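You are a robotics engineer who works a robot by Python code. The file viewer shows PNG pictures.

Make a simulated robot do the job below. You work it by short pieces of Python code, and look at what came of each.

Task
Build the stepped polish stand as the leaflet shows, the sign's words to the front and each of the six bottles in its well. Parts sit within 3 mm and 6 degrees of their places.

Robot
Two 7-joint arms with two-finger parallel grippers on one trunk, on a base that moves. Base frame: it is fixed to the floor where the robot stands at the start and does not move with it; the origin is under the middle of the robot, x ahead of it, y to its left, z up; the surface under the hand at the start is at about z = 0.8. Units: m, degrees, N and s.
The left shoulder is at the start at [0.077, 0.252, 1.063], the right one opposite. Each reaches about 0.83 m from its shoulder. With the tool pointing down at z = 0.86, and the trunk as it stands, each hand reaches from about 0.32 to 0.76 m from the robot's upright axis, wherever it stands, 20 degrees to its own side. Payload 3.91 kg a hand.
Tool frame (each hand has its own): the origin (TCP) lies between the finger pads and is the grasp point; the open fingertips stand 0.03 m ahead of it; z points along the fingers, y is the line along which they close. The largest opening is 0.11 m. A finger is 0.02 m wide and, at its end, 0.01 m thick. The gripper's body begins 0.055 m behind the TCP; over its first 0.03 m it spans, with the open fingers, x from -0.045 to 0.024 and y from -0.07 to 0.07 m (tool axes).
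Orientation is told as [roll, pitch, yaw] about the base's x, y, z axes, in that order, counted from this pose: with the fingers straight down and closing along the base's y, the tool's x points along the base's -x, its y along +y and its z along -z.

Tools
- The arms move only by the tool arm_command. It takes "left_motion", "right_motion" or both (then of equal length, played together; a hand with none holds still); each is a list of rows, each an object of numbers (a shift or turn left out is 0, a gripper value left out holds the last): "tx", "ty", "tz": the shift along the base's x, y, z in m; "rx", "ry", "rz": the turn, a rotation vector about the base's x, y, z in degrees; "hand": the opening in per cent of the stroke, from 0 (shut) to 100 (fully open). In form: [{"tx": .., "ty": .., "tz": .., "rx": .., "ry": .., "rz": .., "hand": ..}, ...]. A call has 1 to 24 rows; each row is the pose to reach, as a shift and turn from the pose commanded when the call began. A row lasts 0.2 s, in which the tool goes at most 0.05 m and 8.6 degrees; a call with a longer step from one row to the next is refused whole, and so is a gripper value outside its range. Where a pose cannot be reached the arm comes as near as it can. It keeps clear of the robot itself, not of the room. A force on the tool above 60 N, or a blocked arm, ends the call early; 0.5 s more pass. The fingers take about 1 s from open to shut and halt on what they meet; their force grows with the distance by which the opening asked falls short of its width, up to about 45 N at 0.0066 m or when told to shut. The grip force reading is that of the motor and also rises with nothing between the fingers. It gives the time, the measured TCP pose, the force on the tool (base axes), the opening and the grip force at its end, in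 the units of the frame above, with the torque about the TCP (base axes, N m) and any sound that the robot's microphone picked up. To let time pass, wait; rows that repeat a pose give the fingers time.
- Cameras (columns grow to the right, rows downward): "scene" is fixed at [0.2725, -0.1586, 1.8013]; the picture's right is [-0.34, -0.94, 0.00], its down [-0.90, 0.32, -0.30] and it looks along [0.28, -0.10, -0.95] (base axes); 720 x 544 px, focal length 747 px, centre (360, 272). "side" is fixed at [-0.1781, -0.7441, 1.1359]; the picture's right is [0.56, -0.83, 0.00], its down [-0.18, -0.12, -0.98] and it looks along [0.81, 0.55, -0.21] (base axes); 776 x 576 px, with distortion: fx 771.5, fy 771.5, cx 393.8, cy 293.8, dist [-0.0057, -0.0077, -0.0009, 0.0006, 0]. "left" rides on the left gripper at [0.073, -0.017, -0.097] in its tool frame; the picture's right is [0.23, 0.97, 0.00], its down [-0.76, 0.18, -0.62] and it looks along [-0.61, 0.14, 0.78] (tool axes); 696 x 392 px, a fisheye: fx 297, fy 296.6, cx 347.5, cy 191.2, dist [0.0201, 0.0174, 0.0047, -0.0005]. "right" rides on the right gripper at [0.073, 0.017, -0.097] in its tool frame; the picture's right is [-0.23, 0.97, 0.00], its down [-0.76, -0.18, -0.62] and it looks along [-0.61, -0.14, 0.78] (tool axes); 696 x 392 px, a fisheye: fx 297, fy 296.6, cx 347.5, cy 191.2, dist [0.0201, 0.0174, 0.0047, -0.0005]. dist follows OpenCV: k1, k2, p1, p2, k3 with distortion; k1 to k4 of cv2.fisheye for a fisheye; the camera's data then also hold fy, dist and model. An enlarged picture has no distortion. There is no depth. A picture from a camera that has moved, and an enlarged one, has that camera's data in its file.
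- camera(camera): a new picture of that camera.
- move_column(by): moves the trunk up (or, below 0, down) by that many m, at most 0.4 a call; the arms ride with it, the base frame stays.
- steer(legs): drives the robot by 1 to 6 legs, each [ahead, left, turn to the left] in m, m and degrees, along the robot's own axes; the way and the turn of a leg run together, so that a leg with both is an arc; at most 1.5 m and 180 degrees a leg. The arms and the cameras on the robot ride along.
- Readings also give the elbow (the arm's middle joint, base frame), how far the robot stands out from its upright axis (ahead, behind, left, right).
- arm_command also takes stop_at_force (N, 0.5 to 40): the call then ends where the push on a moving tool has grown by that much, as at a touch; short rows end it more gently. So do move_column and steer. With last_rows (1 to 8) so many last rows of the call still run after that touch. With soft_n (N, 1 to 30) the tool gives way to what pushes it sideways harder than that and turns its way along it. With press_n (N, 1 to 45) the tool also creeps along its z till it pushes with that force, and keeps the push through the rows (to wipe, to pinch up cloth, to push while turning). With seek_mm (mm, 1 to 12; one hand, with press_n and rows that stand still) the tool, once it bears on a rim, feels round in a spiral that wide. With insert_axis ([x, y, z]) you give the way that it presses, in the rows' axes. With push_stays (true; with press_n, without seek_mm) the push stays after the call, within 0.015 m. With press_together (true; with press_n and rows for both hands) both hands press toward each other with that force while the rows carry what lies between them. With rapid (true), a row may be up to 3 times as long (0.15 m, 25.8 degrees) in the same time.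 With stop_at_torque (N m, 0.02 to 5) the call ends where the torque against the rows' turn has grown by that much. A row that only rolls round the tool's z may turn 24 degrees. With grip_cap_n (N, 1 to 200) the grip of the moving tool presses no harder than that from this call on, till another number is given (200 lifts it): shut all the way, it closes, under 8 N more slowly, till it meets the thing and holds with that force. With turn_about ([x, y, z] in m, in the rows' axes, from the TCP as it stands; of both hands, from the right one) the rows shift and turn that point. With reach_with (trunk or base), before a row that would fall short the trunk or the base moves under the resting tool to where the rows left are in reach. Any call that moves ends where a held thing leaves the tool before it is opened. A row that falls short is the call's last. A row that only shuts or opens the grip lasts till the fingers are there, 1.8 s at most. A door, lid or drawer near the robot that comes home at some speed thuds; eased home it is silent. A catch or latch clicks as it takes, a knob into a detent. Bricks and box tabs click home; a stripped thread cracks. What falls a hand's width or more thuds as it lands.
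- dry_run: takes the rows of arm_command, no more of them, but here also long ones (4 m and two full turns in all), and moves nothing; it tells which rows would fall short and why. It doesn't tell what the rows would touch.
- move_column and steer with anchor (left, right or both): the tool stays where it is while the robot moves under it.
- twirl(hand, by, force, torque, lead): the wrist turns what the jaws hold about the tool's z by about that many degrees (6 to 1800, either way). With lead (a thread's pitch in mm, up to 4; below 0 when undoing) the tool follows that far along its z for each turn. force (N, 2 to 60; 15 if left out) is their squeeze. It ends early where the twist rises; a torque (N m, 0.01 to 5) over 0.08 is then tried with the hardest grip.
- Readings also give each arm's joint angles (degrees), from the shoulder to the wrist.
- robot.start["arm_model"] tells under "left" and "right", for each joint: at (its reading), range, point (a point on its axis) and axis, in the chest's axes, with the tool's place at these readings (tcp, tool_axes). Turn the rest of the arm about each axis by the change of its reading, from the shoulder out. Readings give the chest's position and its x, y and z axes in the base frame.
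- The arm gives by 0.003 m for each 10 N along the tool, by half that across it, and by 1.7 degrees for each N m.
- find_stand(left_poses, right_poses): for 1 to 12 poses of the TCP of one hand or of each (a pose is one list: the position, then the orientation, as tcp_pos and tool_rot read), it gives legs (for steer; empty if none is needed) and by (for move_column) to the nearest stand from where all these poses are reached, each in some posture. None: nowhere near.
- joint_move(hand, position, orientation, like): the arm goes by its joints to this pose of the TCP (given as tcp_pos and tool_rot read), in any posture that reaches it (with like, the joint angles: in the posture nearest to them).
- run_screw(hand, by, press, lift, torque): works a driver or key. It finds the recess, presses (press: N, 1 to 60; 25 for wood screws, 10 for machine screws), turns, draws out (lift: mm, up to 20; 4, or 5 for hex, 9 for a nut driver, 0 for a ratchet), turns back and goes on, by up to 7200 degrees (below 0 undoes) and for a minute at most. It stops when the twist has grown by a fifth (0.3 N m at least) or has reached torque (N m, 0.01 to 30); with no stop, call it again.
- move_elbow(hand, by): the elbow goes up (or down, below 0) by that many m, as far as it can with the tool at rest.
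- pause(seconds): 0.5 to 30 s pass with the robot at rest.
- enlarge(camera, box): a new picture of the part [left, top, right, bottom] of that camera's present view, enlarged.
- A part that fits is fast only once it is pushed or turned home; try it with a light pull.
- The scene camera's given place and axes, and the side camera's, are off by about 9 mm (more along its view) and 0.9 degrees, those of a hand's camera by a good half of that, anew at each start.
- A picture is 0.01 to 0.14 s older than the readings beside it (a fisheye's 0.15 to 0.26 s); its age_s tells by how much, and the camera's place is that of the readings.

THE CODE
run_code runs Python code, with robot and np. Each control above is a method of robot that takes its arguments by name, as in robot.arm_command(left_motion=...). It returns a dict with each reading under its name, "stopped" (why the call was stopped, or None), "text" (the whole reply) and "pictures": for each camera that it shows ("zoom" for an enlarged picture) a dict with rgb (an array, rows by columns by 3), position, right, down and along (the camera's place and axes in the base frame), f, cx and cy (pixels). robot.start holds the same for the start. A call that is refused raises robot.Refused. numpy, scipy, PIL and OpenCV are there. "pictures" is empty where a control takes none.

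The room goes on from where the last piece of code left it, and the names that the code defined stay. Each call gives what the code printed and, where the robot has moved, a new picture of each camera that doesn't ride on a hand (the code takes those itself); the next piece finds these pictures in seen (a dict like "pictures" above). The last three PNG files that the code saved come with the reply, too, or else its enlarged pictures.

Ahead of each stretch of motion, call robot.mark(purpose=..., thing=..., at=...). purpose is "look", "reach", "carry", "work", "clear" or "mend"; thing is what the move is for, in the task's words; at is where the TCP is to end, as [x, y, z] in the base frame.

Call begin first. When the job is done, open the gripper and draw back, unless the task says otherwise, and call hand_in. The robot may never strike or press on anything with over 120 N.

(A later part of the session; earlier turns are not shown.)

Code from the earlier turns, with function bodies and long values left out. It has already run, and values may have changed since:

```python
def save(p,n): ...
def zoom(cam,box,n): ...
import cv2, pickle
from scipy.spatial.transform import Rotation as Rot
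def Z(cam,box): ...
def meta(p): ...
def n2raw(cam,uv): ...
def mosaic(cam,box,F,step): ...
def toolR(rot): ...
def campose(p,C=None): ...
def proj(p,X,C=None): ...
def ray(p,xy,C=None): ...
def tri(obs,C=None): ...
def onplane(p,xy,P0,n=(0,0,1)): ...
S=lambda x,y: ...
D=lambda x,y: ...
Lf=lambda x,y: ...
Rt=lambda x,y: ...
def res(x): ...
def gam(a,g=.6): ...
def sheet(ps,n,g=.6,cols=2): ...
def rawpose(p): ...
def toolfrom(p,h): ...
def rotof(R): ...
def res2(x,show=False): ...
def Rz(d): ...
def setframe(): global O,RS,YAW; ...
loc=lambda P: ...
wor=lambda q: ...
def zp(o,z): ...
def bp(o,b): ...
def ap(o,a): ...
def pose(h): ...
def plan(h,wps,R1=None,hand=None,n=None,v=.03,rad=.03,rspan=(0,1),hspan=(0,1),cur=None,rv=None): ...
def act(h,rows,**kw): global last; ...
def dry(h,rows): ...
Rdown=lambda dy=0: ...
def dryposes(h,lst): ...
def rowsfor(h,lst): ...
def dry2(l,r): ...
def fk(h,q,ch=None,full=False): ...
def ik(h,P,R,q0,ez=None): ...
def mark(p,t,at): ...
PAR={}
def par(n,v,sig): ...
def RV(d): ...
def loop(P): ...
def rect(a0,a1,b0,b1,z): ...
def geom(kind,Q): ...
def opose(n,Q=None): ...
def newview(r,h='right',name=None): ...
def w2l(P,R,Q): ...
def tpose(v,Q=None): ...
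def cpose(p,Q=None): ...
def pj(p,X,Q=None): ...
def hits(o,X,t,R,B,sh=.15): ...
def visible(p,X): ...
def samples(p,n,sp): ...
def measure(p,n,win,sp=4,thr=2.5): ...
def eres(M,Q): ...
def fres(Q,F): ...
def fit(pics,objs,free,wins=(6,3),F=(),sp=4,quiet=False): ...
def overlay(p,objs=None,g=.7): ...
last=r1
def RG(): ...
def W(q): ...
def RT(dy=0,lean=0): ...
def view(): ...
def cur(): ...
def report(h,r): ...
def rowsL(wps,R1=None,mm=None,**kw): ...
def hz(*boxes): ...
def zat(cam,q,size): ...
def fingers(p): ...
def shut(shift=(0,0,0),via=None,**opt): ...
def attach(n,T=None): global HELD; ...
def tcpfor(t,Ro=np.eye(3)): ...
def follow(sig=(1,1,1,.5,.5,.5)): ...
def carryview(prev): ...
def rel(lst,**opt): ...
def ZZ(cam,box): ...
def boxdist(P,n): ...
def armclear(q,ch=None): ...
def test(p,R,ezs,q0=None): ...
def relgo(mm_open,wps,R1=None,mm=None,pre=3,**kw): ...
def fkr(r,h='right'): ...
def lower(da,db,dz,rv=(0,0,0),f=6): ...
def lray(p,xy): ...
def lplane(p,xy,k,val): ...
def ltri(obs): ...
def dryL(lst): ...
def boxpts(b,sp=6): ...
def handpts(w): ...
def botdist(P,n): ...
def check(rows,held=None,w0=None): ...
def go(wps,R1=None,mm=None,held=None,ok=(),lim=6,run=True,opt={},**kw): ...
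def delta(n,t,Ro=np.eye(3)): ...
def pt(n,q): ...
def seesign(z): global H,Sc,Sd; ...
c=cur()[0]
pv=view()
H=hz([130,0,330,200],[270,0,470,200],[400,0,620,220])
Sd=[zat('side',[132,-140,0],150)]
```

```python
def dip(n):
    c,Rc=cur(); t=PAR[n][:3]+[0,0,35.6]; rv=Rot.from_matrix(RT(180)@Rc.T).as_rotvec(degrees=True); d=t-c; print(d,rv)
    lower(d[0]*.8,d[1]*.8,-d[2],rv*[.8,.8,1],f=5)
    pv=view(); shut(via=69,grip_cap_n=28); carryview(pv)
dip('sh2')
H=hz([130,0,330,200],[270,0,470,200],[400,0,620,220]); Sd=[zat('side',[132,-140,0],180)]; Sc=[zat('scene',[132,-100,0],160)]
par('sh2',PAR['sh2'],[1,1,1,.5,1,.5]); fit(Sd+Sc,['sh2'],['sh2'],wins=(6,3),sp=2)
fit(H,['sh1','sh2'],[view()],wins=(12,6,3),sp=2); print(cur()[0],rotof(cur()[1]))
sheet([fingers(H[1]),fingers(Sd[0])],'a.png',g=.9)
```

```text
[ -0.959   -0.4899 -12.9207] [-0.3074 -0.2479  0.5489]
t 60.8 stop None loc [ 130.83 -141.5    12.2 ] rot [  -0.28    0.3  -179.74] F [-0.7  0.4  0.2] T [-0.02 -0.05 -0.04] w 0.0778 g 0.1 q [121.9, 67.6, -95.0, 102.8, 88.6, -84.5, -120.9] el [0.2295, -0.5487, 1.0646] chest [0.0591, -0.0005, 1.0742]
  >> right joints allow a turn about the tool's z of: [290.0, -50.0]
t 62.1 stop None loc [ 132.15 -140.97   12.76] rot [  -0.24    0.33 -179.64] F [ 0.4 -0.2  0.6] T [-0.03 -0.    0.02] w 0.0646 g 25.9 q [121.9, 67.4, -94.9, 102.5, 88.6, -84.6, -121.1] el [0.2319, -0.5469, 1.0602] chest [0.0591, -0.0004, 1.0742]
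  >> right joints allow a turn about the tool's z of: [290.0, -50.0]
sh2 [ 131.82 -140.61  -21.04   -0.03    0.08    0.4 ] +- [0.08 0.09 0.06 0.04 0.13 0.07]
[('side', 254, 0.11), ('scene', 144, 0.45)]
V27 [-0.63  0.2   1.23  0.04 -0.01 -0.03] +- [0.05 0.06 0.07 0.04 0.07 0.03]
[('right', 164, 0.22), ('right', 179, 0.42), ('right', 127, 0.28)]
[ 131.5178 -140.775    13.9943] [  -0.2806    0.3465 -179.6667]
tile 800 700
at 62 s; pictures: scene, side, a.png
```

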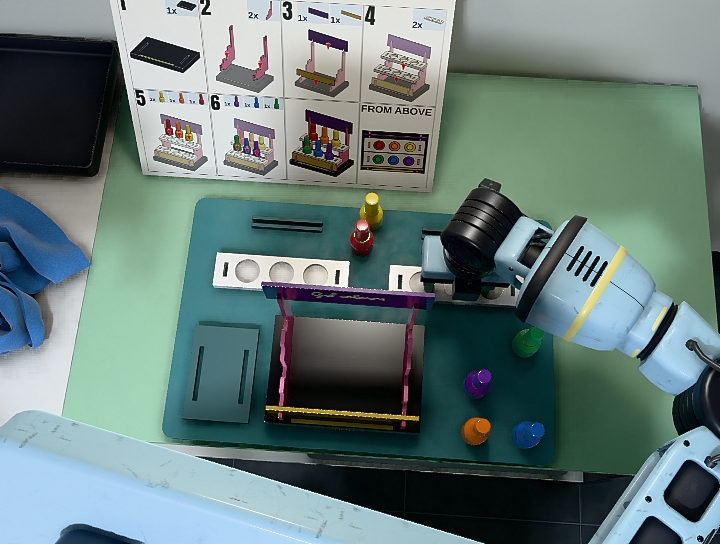

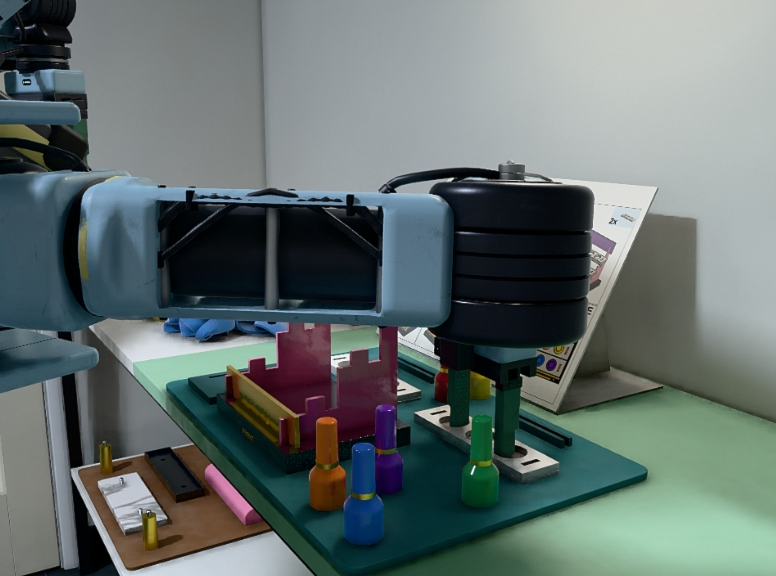

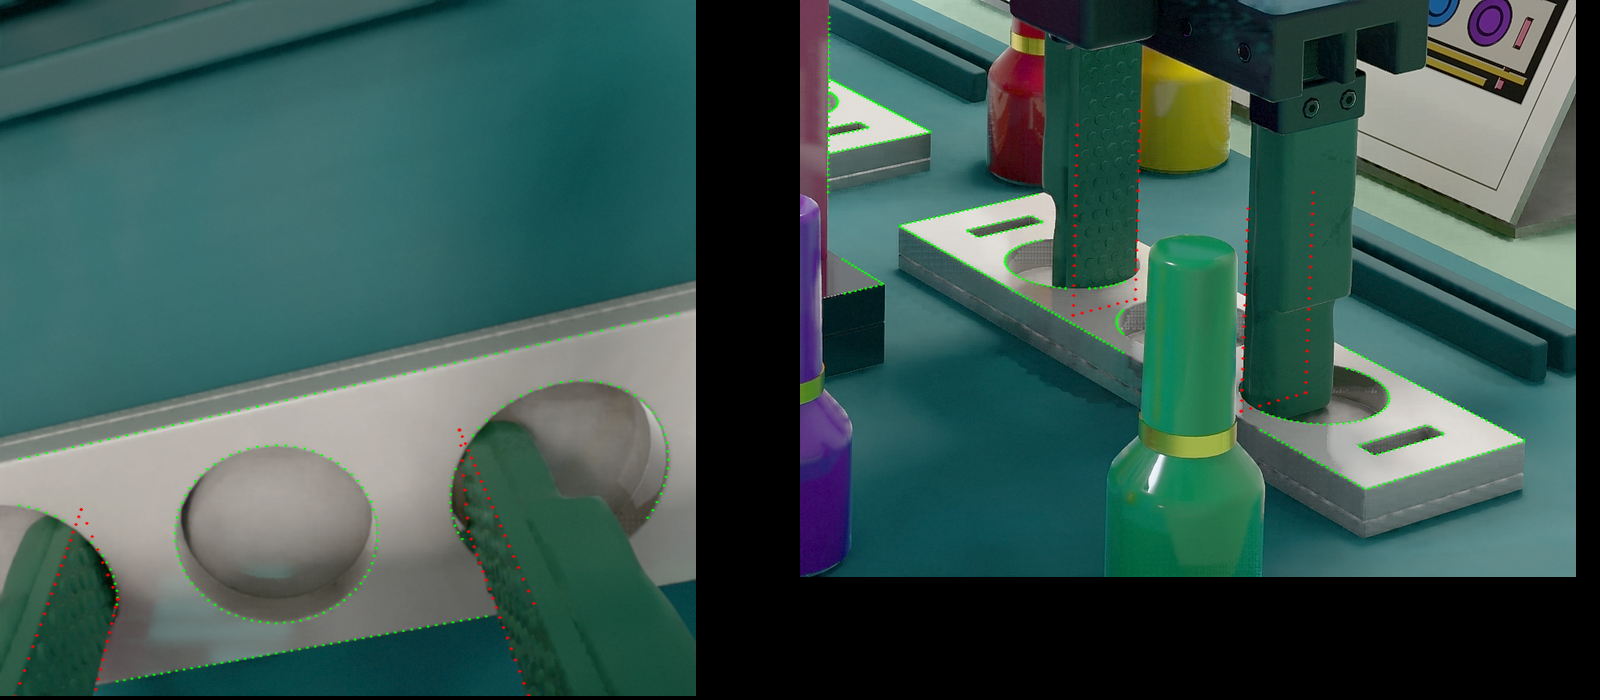

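```python
attach('sh2'); p,R=tcpfor([20.3,0.1,90.5]); c=cur()[0]; print(p,rotof(R))
wps=[[c[0],c[1],50],[125,-215,140],[0,-215,150],[0,-20,148],p]
go(wps,R,held='sh2',rad=[.02,.045,.04,.03],v=.028,run=False)
for w in wps[2:]: test(np.round(w),R,[1.08,1.11])
test(np.round(p-[0,0,21]),R,[1.08,1.11])
```

```text
[ 19.948   -0.0813 125.5315] [ -0.3117   0.4218 179.9326]
22 rows; hand {'s1': 16.7, 's2': 17.5, 'sign': 11.3} held {'s1': 3.4, 's2': 3.1, 'sign': 27.2}
every row is in reach
[   0 -215  150] [ 150.   89.  -97.  129.  104. -106. -114.] 0.0 [ 0.112 -0.584  1.077] {'s1': 161, 's2': 276, 'sign': 135}
[   0 -215  150] [ 170.   89. -117.  129.  104. -105. -114.] 0.0 [ 0.111 -0.584  1.08 ] {'s1': 161, 's2': 276, 'sign': 135}
[  0 -20 148] [ 124.   53.  -73.  121.  101. -105.  -86.] 0.0 [ 0.302 -0.499  1.08 ] {'s1': 100, 's2': 137, 'sign': 77}
[  0 -20 148] [134.  54. -84. 121. 103. -99. -87.] 0.0 [ 0.293 -0.503  1.11 ] {'s1': 110, 's2': 137, 'sign': 88}
[ 20.  -0. 126.] [ 125.   50.  -78.  117.   97. -101.  -88.] 0.0 [ 0.314 -0.488  1.08 ] {'s1': 78, 's2': 105, 'sign': 55}
[ 20.  -0. 126.] [134.  51. -89. 117. 101. -95. -89.] 0.0 [ 0.307 -0.49   1.11 ] {'s1': 88, 's2': 105, 'sign': 66}
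[ 20.  -0. 105.] [125.  51. -83. 118.  96. -97. -89.] 0.0 [ 0.311 -0.491  1.08 ] {'s1': 65, 's2': 87, 'sign': 44}
[ 20.  -0. 105.] [134.  51. -93. 118.  99. -91. -89.] 0.0 [ 0.306 -0.491  1.11 ] {'s1': 73, 's2': 87, 'sign': 46}
at 62 s; pictures: scene, side
```

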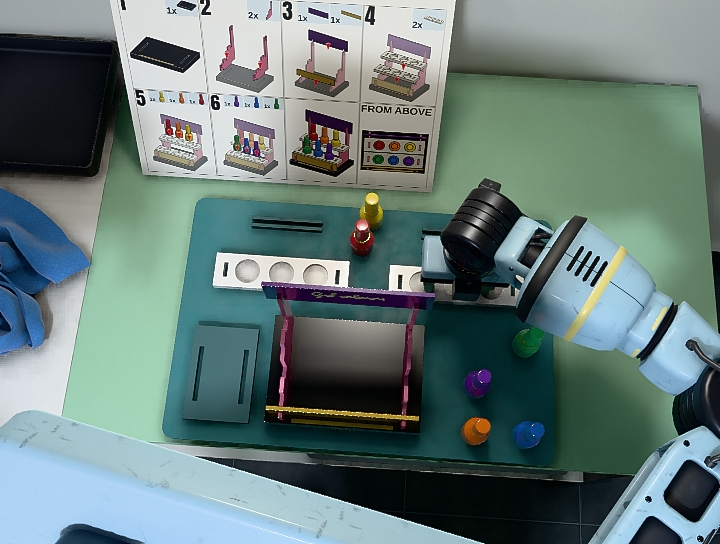

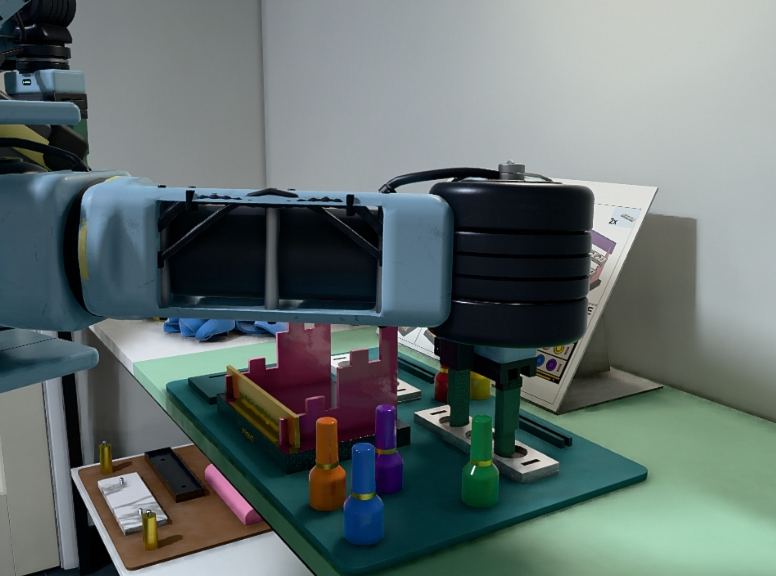

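```python
mark('carry','upper shelf',W(p+[1.8,0,-20.7]))
pv=view(); go(wps,R,held='sh2',rad=[.02,.045,.04,.03],v=.028,ok=('s1','s2')); carryview(pv)
def seeshelf(n,a,z,wins=(12,6,3)):
    global H,Sd,Sc
    follow(); H=hz([130,0,330,200],[270,0,470,200],[400,0,620,220]); Sd=[zat('side',[a,-77,z],129),zat('side',[a,77,z],129)]; Sc=[zat('scene',[a,77,z],120),zat('scene',[a,-77,z],120)]
    fit(H,['base','s1','s2','sign']+(['sh1'] if n=='sh2' else ['sh2']),[view()],wins=(16,8,3),sp=2); follow((1,1,1,.5,1.5,.5)); print(PAR[n])
    fit(H+Sd+Sc[:1],[n],[n],wins=wins,sp=2); print(cur()[0],rotof(cur()[1]))
seeshelf('sh2',22,90)
sheet([overlay(H[1]),overlay(Sd[0]),overlay(Sc[0]),overlay(Sc[1])],'a.png',g=.9)
```

```text
22 rows; hand {'s1': 16.7, 's2': 17.5, 'sign': 11.3} held {'s1': 3.4, 's2': 3.1, 'sign': 27.2}
t 66.8 stop None loc [ 20.27  -0.59 123.68] rot [  0.12   0.22 179.83] F [-0.1 -0.7 -1. ] T [ 0.02 -0.02 -0.01] w 0.0642 g 24.4 q [133.3, 50.5, -89.0, 116.5, 100.4, -95.5, -89.2] el [0.3068, -0.4886, 1.1068] chest [0.06, -0.0005, 1.0731]
  >> right joints allow a turn about the tool's z of: [260.0, -80.0]
V28 [-1.01 -0.9   1.2   0.18  0.04  0.02] +- [0.02 0.07 0.06 0.03 0.02 0.02]
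[('right', 500, 0.57), ('right', 237, 0.74), ('right', 354, 0.57)]
[19.4704 -1.455  89.845  -0.2507  0.2396 -0.0866]
sh2 [20.41 -0.42 89.08 -0.28  0.21 -0.12] +- [0.06 0.08 0.04 0.02 0.08 0.05]
[('right', 1, 0.0), ('right', 1, 0.0), ('right', 1, 0.0), ('side', 219, 0.29), ('side', 239, 0.32), ('scene', 72, 0.17)]
[ 19.2648  -1.4825 124.878 ] [ -0.0605   0.1827 179.8474]
tile 800 700
at 67 s; pictures: scene, side, a.png
```

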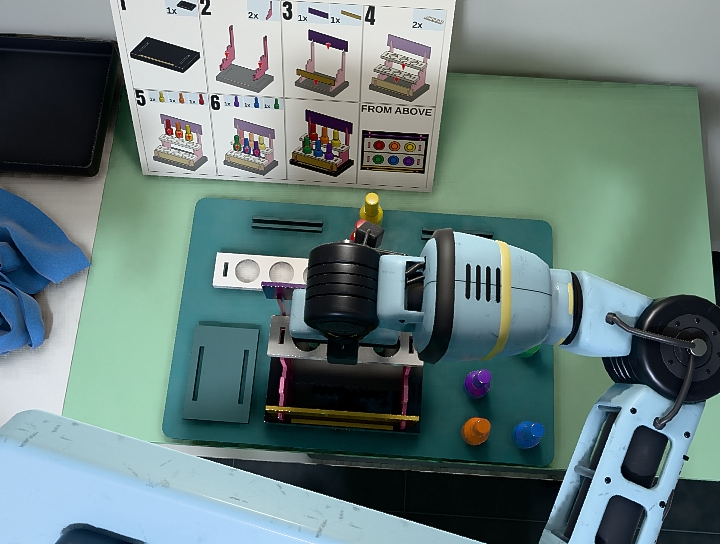

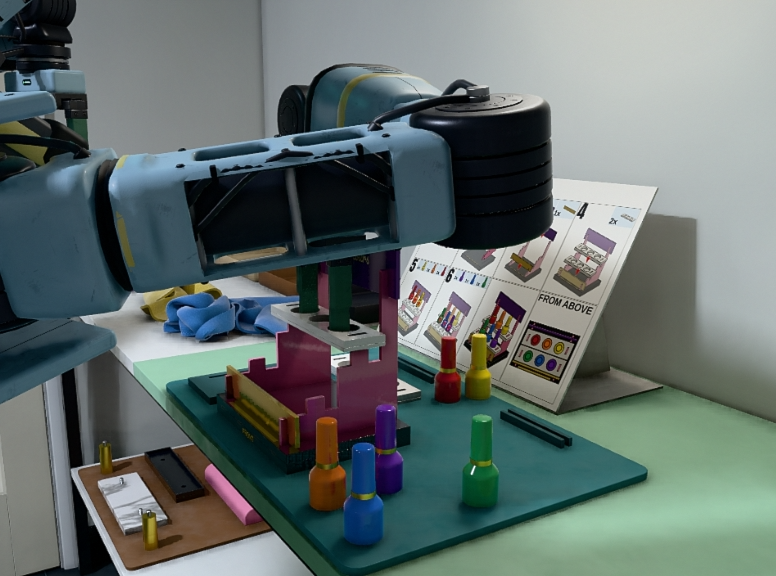

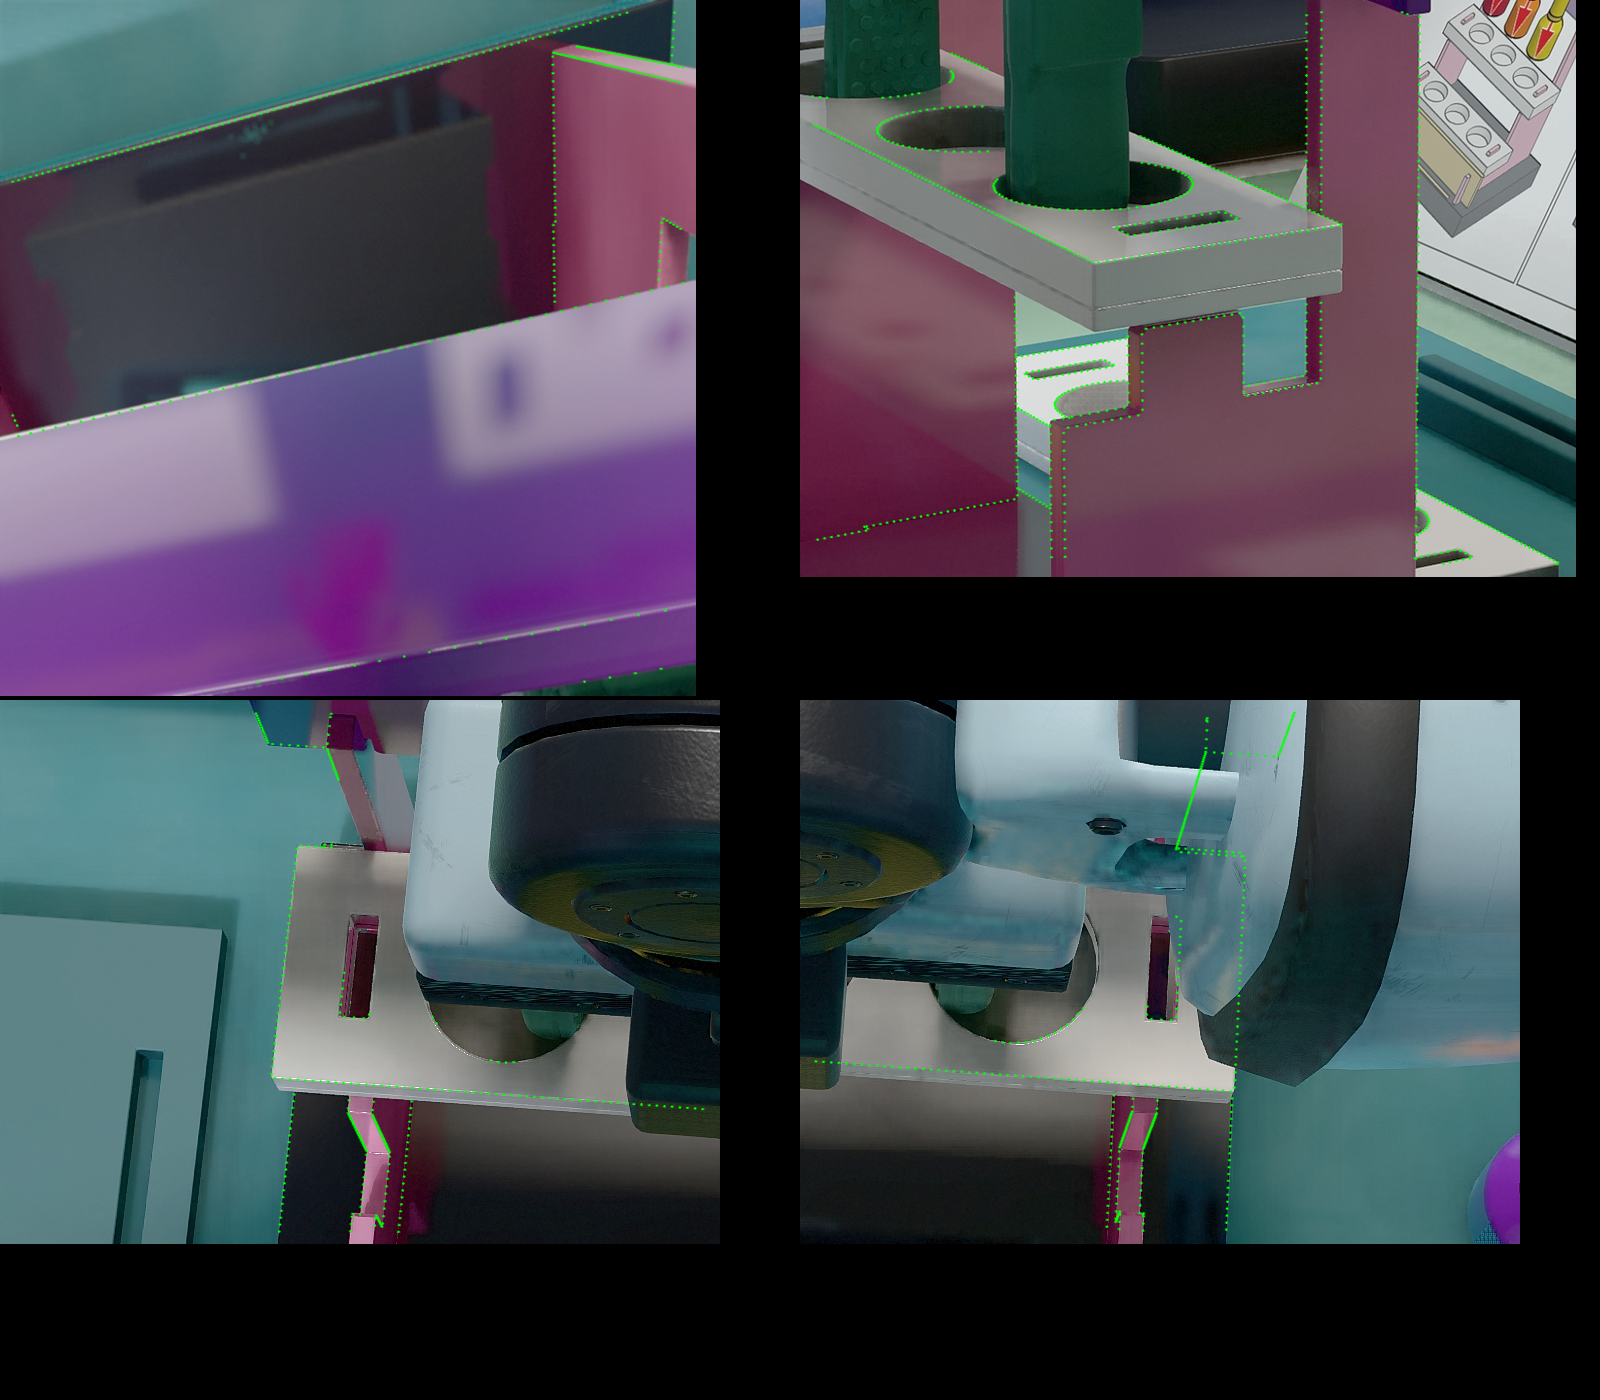

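```python
attach('sh2')
rel([[.9,.3,-.7,0,0,.1],[1.5,.5,-1.9,0,0,.2],[1.5,.5,-3.2,0,0,.2]])
def seefix(n,a,z,wins=(8,4,3),extra=()):
    global Sd,Sc
    follow((1,1,1,.5,1,.5)); print(PAR[n]); Sd=[zat('side',[a,-77,z],129),zat('side',[a,77,z],129)]; Sc=[zat('scene',[a,77,z],120),zat('scene',[a,-77,z],120)]
    fit(Sd+Sc,[n,*extra],[n,*extra],wins=wins,sp=2)
seefix('sh2',22,85,extra=('s1','s2'))
print(pt('s1',[22.32,0,84]),pt('sh2',[0,-76.8,0]),pt('s2',[22.32,0,84]),pt('sh2',[0,76.8,0]))
sheet([overlay(Sd[0])],'a.png',g=.9)
```

```text
t 67.6 stop None loc [ 21.87   0.49 121.41] rot [ -0.01   0.18 179.69] F [-0.2  0.1 -0.3] T [-0.01 -0.    0.  ] w 0.0642 g 24.5 q [133.0, 50.4, -89.1, 116.2, 100.1, -95.2, -89.3] el [0.3078, -0.4882, 1.1071] chest [0.0599, -0.0005, 1.0731]
  >> right joints allow a turn about the tool's z of: [260.0, -80.0]
[21.9844  0.7315 86.8167 -0.1549  0.2546 -0.257 ]
sh2 [21.8   0.73 86.77 -0.27  0.26 -0.16] +- [0.05 0.07 0.03 0.02 0.08 0.04]
s1 [ -0.24 -76.7    0.46  -0.03   0.03   0.17] +- [0.13 0.12 0.09 0.12 0.09 0.14]
s2 [-0.33 76.96  0.55  0.04  0.05  0.04] +- [0.12 0.13 0.08 0.1  0.13 0.13]
[('side', 426, 0.28), ('side', 335, 0.33), ('scene', 158, 0.29), ('scene', 155, 0.45)]
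[ 22.1307 -76.5948  84.4433] [ 21.5905 -76.0705  87.1313] [22.0593 76.911  84.5296] [22.0132 77.5272 86.4053]
tile 800 600
at 68 s; pictures: scene, side, a.png
```

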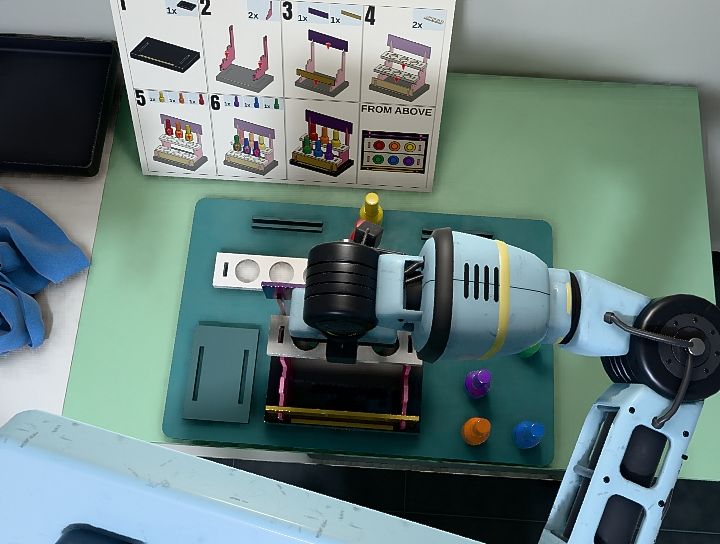

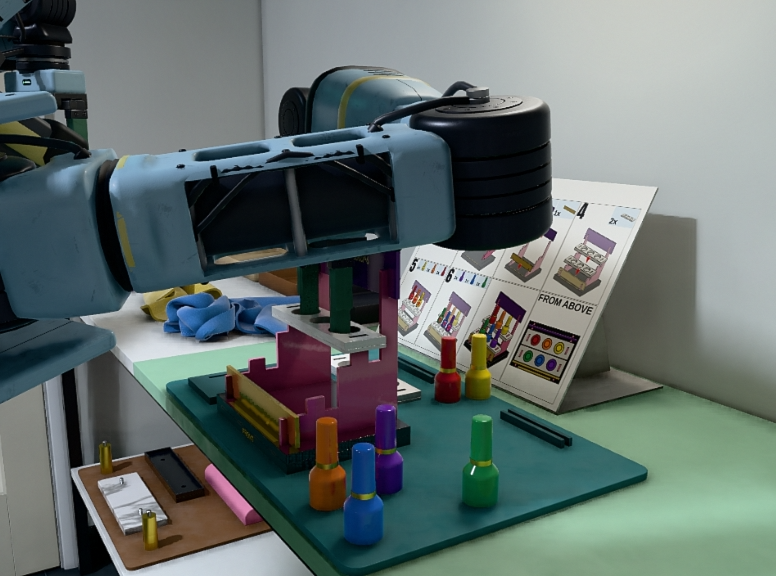

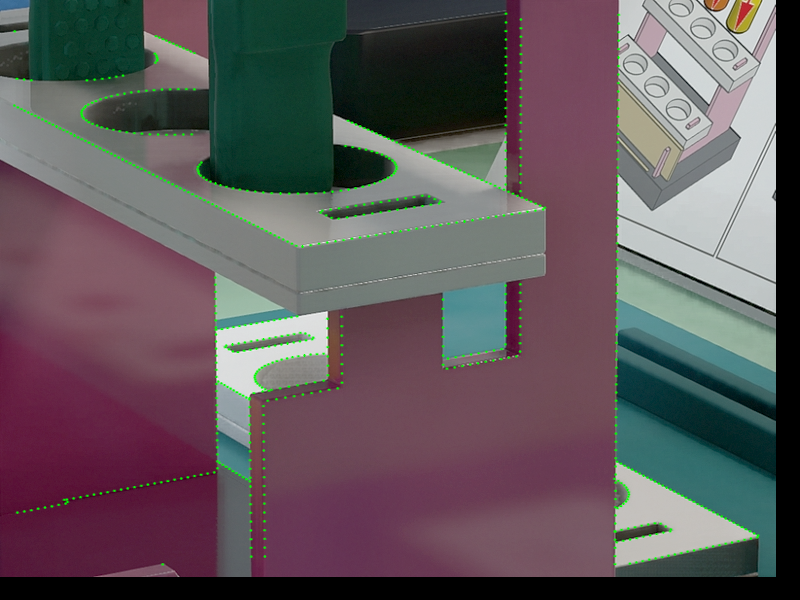

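```python
attach('sh2')
lower(.2,-.55,16.9,(0,0,.2),f=4)
seefix('sh2',22,80,extra=('s1','s2'))
sheet([overlay(Sd[0]),overlay(Sc[0])],'a.png',g=.9)
```

```text
t 69.5 stop None loc [ 22.32  -0.35 105.64] rot [  -0.01    0.28 -179.73] F [-0.   0.3 -0.9] T [-0.01 -0.03  0.  ] w 0.0642 g 24.7 q [131.2, 50.8, -89.7, 116.9, 98.1, -93.9, -89.8] el [0.3088, -0.4905, 1.0984] chest [0.0599, -0.0005, 1.0731]
  >> right joints allow a turn about the tool's z of: [260.0, -80.0]
[22.308  -0.1051 70.9982 -0.2744  0.1546  0.4166]
sh2 [22.25 -0.32 70.55 -0.3   0.25  0.37] +- [0.05 0.07 0.04 0.03 0.09 0.04]
s1 [  0.03 -76.78   0.58  -0.     0.04   0.09] +- [0.12 0.13 0.07 0.13 0.09 0.13]
s2 [-0.37 76.98  0.51  0.15 -0.01  0.03] +- [0.11 0.13 0.07 0.11 0.12 0.14]
[('side', 415, 0.28), ('side', 328, 0.29), ('scene', 176, 0.34), ('scene', 161, 0.56)]
tile 800 600
at 70 s; pictures: scene, side, a.png
```

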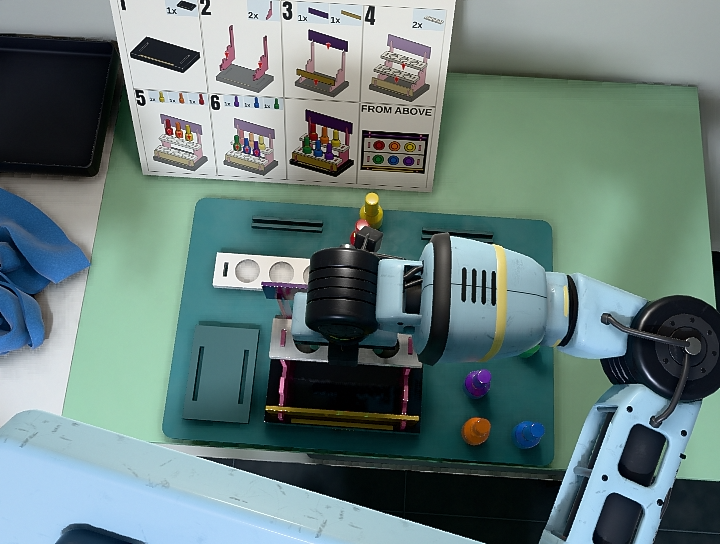

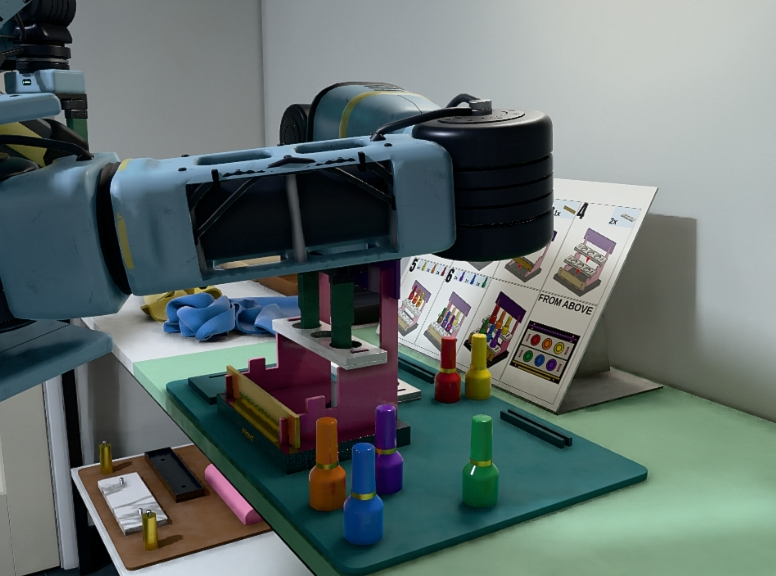

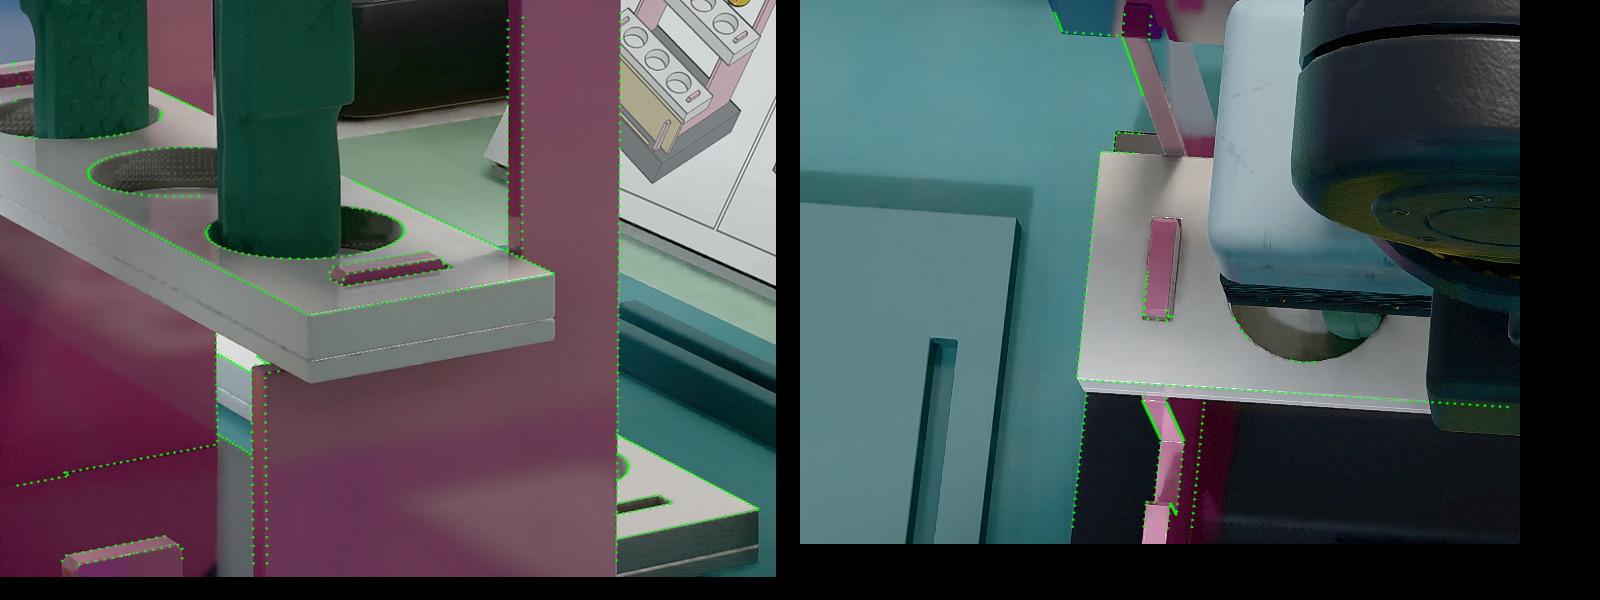

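```python
def armpts(q,ch=None):
    P,R,pts=fk('right',q,ch,full=True); pts=[w2l(p,np.eye(3),PAR)[0] for p in pts]; el,p4,wr=pts[3],pts[4],pts[5]
    u=p4-wr; u/=np.linalg.norm(u); tz=w2l(P,R,PAR)[1][:,2]; e1=np.cross(u,tz); e1/=np.linalg.norm(e1); e2=np.cross(u,e1); th=np.linspace(0,2*np.pi,48)[:,None]
    out=[wr+u*s+r*(np.cos(th)*e1+np.sin(th)*e2) for s in np.arange(30,300,5) for r in [np.interp(s,[30,70,75,140,205,230,300],[46,48,62,62,50,42,45])]]
    out+=[wr+e1*s+36*(np.cos(th)*u+np.sin(th)*e2) for s in np.linspace(-46,46,10)]+[wr+e1*s+12*(np.cos(th)*u+np.sin(th)*e2) for s in(-58,58)]
    return np.concatenate(out),el
def armclear(q,ch=None):
    P,el=armpts(q,ch); return {n:int(min(boxdist(P,n).min(),boxdist(el,n)[0]-72)) for n in('s1','s2','sign')}
for lean in (0,-5,-8,-12):
    print('lean',lean); R=RT(180,lean); test(np.round(np.array([131.9,99,-15])-R[:,2]*30),R,[1.08,1.12,1.15,1.18,1.22],q0=[139,25,-124,80,111,-68,-109])
```

```text
lean 0
[132.  99.  15.] [ 127.   29. -102.   80.   96.  -81. -106.] 0.0 [ 0.381 -0.39   1.08 ] {'s1': 15, 's2': 22, 'sign': 0}
[132.  99.  15.] [ 135.   27. -116.   80.  106.  -72. -108.] 0.0 [ 0.382 -0.378  1.12 ] {'s1': 37, 's2': 22, 'sign': 2}
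[132.  99.  15.] [ 141.   23. -127.   80.  115.  -66. -110.] 0.0 [ 0.381 -0.361  1.15 ] {'s1': 52, 's2': 23, 'sign': 6}
[132.  99.  15.] [ 147.   18. -139.   80.  126.  -59. -115.] 0.0 [ 0.379 -0.336  1.18 ] {'s1': 69, 's2': 25, 'sign': 11}
[132.  99.  15.] [ 151.   14. -147.   80.  135.  -54. -119.] 0.0 [ 0.377 -0.315  1.197] {'s1': 80, 's2': 27, 'sign': 15}
lean -5
[135.  99.  15.] [ 127.   28. -103.   75.  101.  -82. -111.] 0.0 [ 0.385 -0.382  1.08 ] {'s1': 18, 's2': 38, 'sign': 0}
[135.  99.  15.] [ 135.   25. -118.   75.  113.  -74. -113.] 0.0 [ 0.385 -0.369  1.12 ] {'s1': 41, 's2': 38, 'sign': 10}
[135.  99.  15.] [ 141.   21. -130.   75.  123.  -67. -117.] 0.0 [ 0.385 -0.351  1.15 ] {'s1': 57, 's2': 40, 'sign': 16}
[135.  99.  15.] [ 147.   15. -143.   75.  137.  -61. -123.] 0.0 [ 0.383 -0.322  1.18 ] {'s1': 74, 's2': 42, 'sign': 19}
[135.  99.  15.] [ 149.   13. -147.   75.  141.  -59. -126.] 0.0 [ 0.382 -0.312  1.187] {'s1': 79, 's2': 43, 'sign': 20}
lean -8
[136.  99.  15.] [ 127.   27. -104.   72.  105.  -83. -113.] 0.0 [ 0.387 -0.377  1.08 ] {'s1': 20, 's2': 38, 'sign': 2}
[136.  99.  15.] [ 135.   24. -120.   72.  117.  -75. -117.] 0.0 [ 0.388 -0.362  1.12 ] {'s1': 43, 's2': 43, 'sign': 14}
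[136.  99.  15.] [ 141.   20. -132.   72.  129.  -69. -121.] 0.0 [ 0.387 -0.343  1.15 ] {'s1': 60, 's2': 46, 'sign': 21}
[136.  99.  15.] [ 147.   13. -147.   72.  144.  -62. -129.] 0.0 [ 0.385 -0.311  1.18 ] {'s1': 78, 's2': 47, 'sign': 24}
[136.  99.  15.] [ 147.   13. -147.   72.  145.  -62. -129.] 0.0 [ 0.385 -0.31   1.18 ] {'s1': 78, 's2': 48, 'sign': 24}
lean -12
[138.  99.  14.] [ 127.   25. -105.   67.  110.  -85. -117.] 0.0 [ 0.391 -0.368  1.08 ] {'s1': 23, 's2': 40, 'sign': 6}
[138.  99.  14.] [ 135.   22. -122.   67.  124.  -77. -121.] 0.0 [ 0.391 -0.352  1.12 ] {'s1': 47, 's2': 44, 'sign': 18}
[138.  99.  14.] [ 141.   17. -137.   67.  137.  -71. -127.] 0.0 [ 0.391 -0.329  1.15 ] {'s1': 65, 's2': 46, 'sign': 26}
[138.  99.  14.] [ 145.   12. -147.   67.  148.  -67. -132.] 0.0 [ 0.39  -0.307  1.169] {'s1': 77, 's2': 46, 'sign': 29}
[138.  99.  14.] [ 145.   12. -147.   67.  148.  -67. -132.] 0.1 [ 0.39  -0.307  1.169] {'s1': 77, 's2': 46, 'sign': 29}
at 70 s; pictures: none, as the robot has not moved
```

```python
c=cur()[0]
mark('clear','upper shelf',W(c+[-12,0,140]))
rel([[0,0,-.6,78]])
PAR[view()]=np.array([0,0,1.3,0,0,0.])
par('sh2',[22.2,-.2,69.8,0,0,.2],[1,1,1,.5,1,.5])
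RL5=RT(180,-5); g1=np.array([131.9,99,-15.2])-RL5[:,2]*30.3
mark('reach','lower shelf',W(g1))
go([[c[0],c[1],130],[0,5,265],[150,99,265],[146,99,130]],RL5,rad=[.012,.05,.06],rspan=(.4,.8),v=.034,ok=('sh2','s1','s2'))
print(armclear(last['right_joint angles']))
test(np.array([146,99,130.]),RL5,[1.17,1.19,1.21])
```

```text
t 70.1 stop None loc [ 22.32  -0.35 105.64] rot [  -0.01    0.28 -179.73] F [-0.4  0.2  0.6] T [0.02 0.01 0.  ] w 0.0783 g 0.1 q [131.2, 50.8, -89.7, 116.9, 98.1, -93.9, -89.8] el [0.3088, -0.4905, 1.0984] chest [0.0599, -0.0005, 1.0731]
  >> right joints allow a turn about the tool's z of: [260.0, -80.0]
16 rows; hand {'s1': 4.1, 's2': 4.6, 'sh2': 0.0, 'sign': 8.8} held {}
t 73.7 stop None loc [145.81  98.58 124.48] rot [  0.11  -4.84 179.79] F [ 0.2 -0.5  0.1] T [-0.04  0.01  0.  ] w 0.0783 g 0.1 q [132.5, 27.0, -93.6, 70.1, 102.7, -96.1, -112.2] el [0.3808, -0.3755, 1.1185] chest [0.0595, -0.0001, 1.0749]
  >> right joints allow a turn about the tool's z of: [290.0, -60.0]
{'s1': 84, 's2': 102, 'sign': 59}
[146.  99. 130.] [ 144.   24. -114.   70.  119.  -86. -117.] 0.0 [ 0.374 -0.363  1.17 ] {'s1': 118, 's2': 118, 'sign': 89}
[146.  99. 130.] [ 149.   22. -123.   70.  126.  -82. -119.] 0.0 [ 0.37  -0.353  1.19 ] {'s1': 128, 's2': 123, 'sign': 97}
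[146.  99. 130.] [ 153.   19. -132.   70.  133.  -78. -123.] 0.0 [ 0.365 -0.339  1.21 ] {'s1': 139, 's2': 127, 'sign': 101}
at 74 s; pictures: scene, side
```

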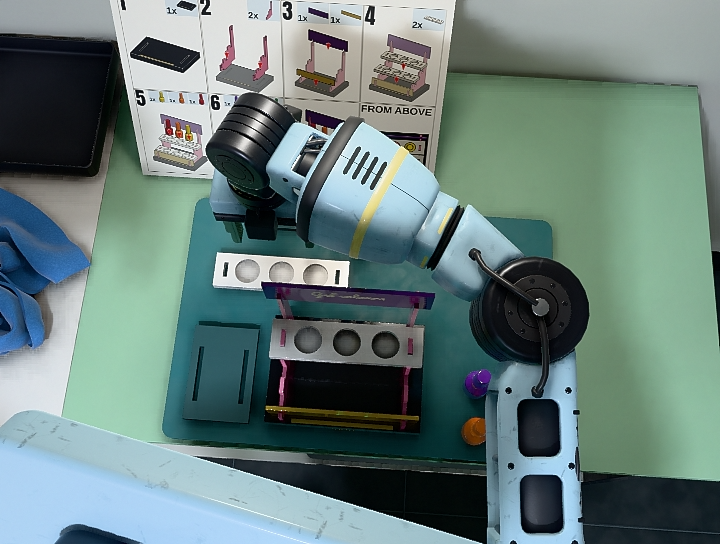

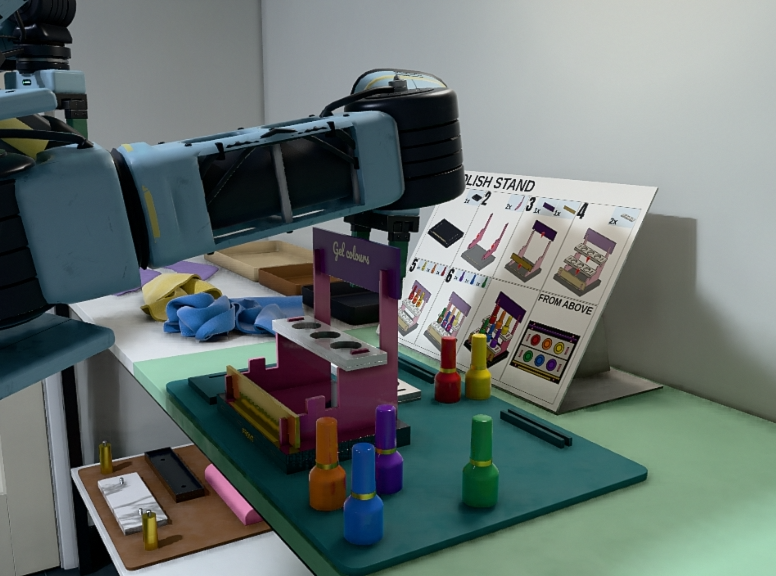

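```python
last=robot.move_elbow(hand='right',by=0.095); report('right',last)
PAR[view()]=np.array([0,0,3,0,0,0.])
H=hz([130,0,330,200],[270,0,470,200],[400,0,620,220])
fit(H,['base','sh1','s2','s1','sh2'],[view()],wins=(20,10,4,3),sp=2); print(cur()[0],rotof(cur()[1]))
Sd=[zat('side',[22,-77,80],150),zat('side',[22,77,80],150)]; Sc=[zat('scene',[22,60,80],130),zat('scene',[22,-60,80],130)]
fit(Sd+Sc,['sh2'],['sh2'],wins=(5,3),sp=2)
assert last['right_elbow'][2]>1.195
pv=view(); go([g1+[1,0,28]],RL5,v=.022); carryview(pv)
print(armclear(last['right_joint angles']))
H=hz([130,0,330,200],[270,0,470,200],[400,0,620,220])
fit(H,['base','sh1'],[view()],wins=(20,10,4,3),sp=2); print(cur()[0],rotof(cur()[1]))
def armview(p):
    a=gam(p['rgb'],.7).copy()
    for x,y in pj(p,armpts(last['right_joint angles'])[0]+[0,0,2])[::3]: cv2.circle(a,(int(x),int(y)),1,(255,0,0),-1)
    return dict(rgb=a)
sheet([fingers(H[1]),armview(zat('scene',[100,20,240],300)),armview(zat('side',[100,20,220],260))],'a.png',g=1)
```

```text
t 75.2 stop None loc [146.23  98.98 127.2 ] rot [  0.1   -4.68 179.79] F [-0.4  0.1  0.3] T [-0.01 -0.01  0.01] w 0.0783 g 0.1 q [153.4, 18.4, -133.9, 69.9, 134.6, -76.5, -123.0] el [0.3608, -0.338, 1.2147] chest [0.0588, 0.0004, 1.0741]
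V32 [-1.1  -0.31  0.54  0.06  0.12  0.01] +- [0.13 0.13 0.13 0.04 0.06 0.03]
[('right', 166, 0.23), ('right', 549, 0.3), ('right', 357, 0.32)]
[145.1262  98.6758 127.7389] [  0.0372  -4.8034 179.8079]
sh2 [22.19 -0.13 69.79 -0.04  0.29  0.33] +- [0.03 0.04 0.03 0.02 0.08 0.03]
[('side', 369, 0.24), ('side', 364, 0.3), ('scene', 242, 0.44), ('scene', 247, 0.47)]
7 rows; hand {'s2': 27.3, 'sh1': 21.3} held {}
t 77.1 stop None loc [136.68  98.49  41.81] rot [   0.04   -5.22 -179.78] F [ 0.3  0.  -0.4] T [ 0.   -0.03 -0.02] w 0.0783 g 0.0 q [140.5, 23.7, -122.9, 74.5, 119.0, -73.7, -115.7] el [0.3796, -0.3636, 1.1496] chest [0.0589, 0.0001, 1.074]
  >> right joints allow a turn about the tool's z of: [290.0, -60.0]
{'s1': 65, 's2': 57, 'sign': 31}
V33 [-1.36 -0.09  1.76 -0.02  0.04  0.07] +- [0.07 0.08 0.08 0.05 0.07 0.04]
[('right', 149, 0.27), ('right', 239, 0.33), ('right', 178, 0.33)]
[135.3217  98.3988  43.5698] [   0.0581   -5.2575 -179.7051]
tile 800 700
at 77 s; pictures: scene, side, a.png
```

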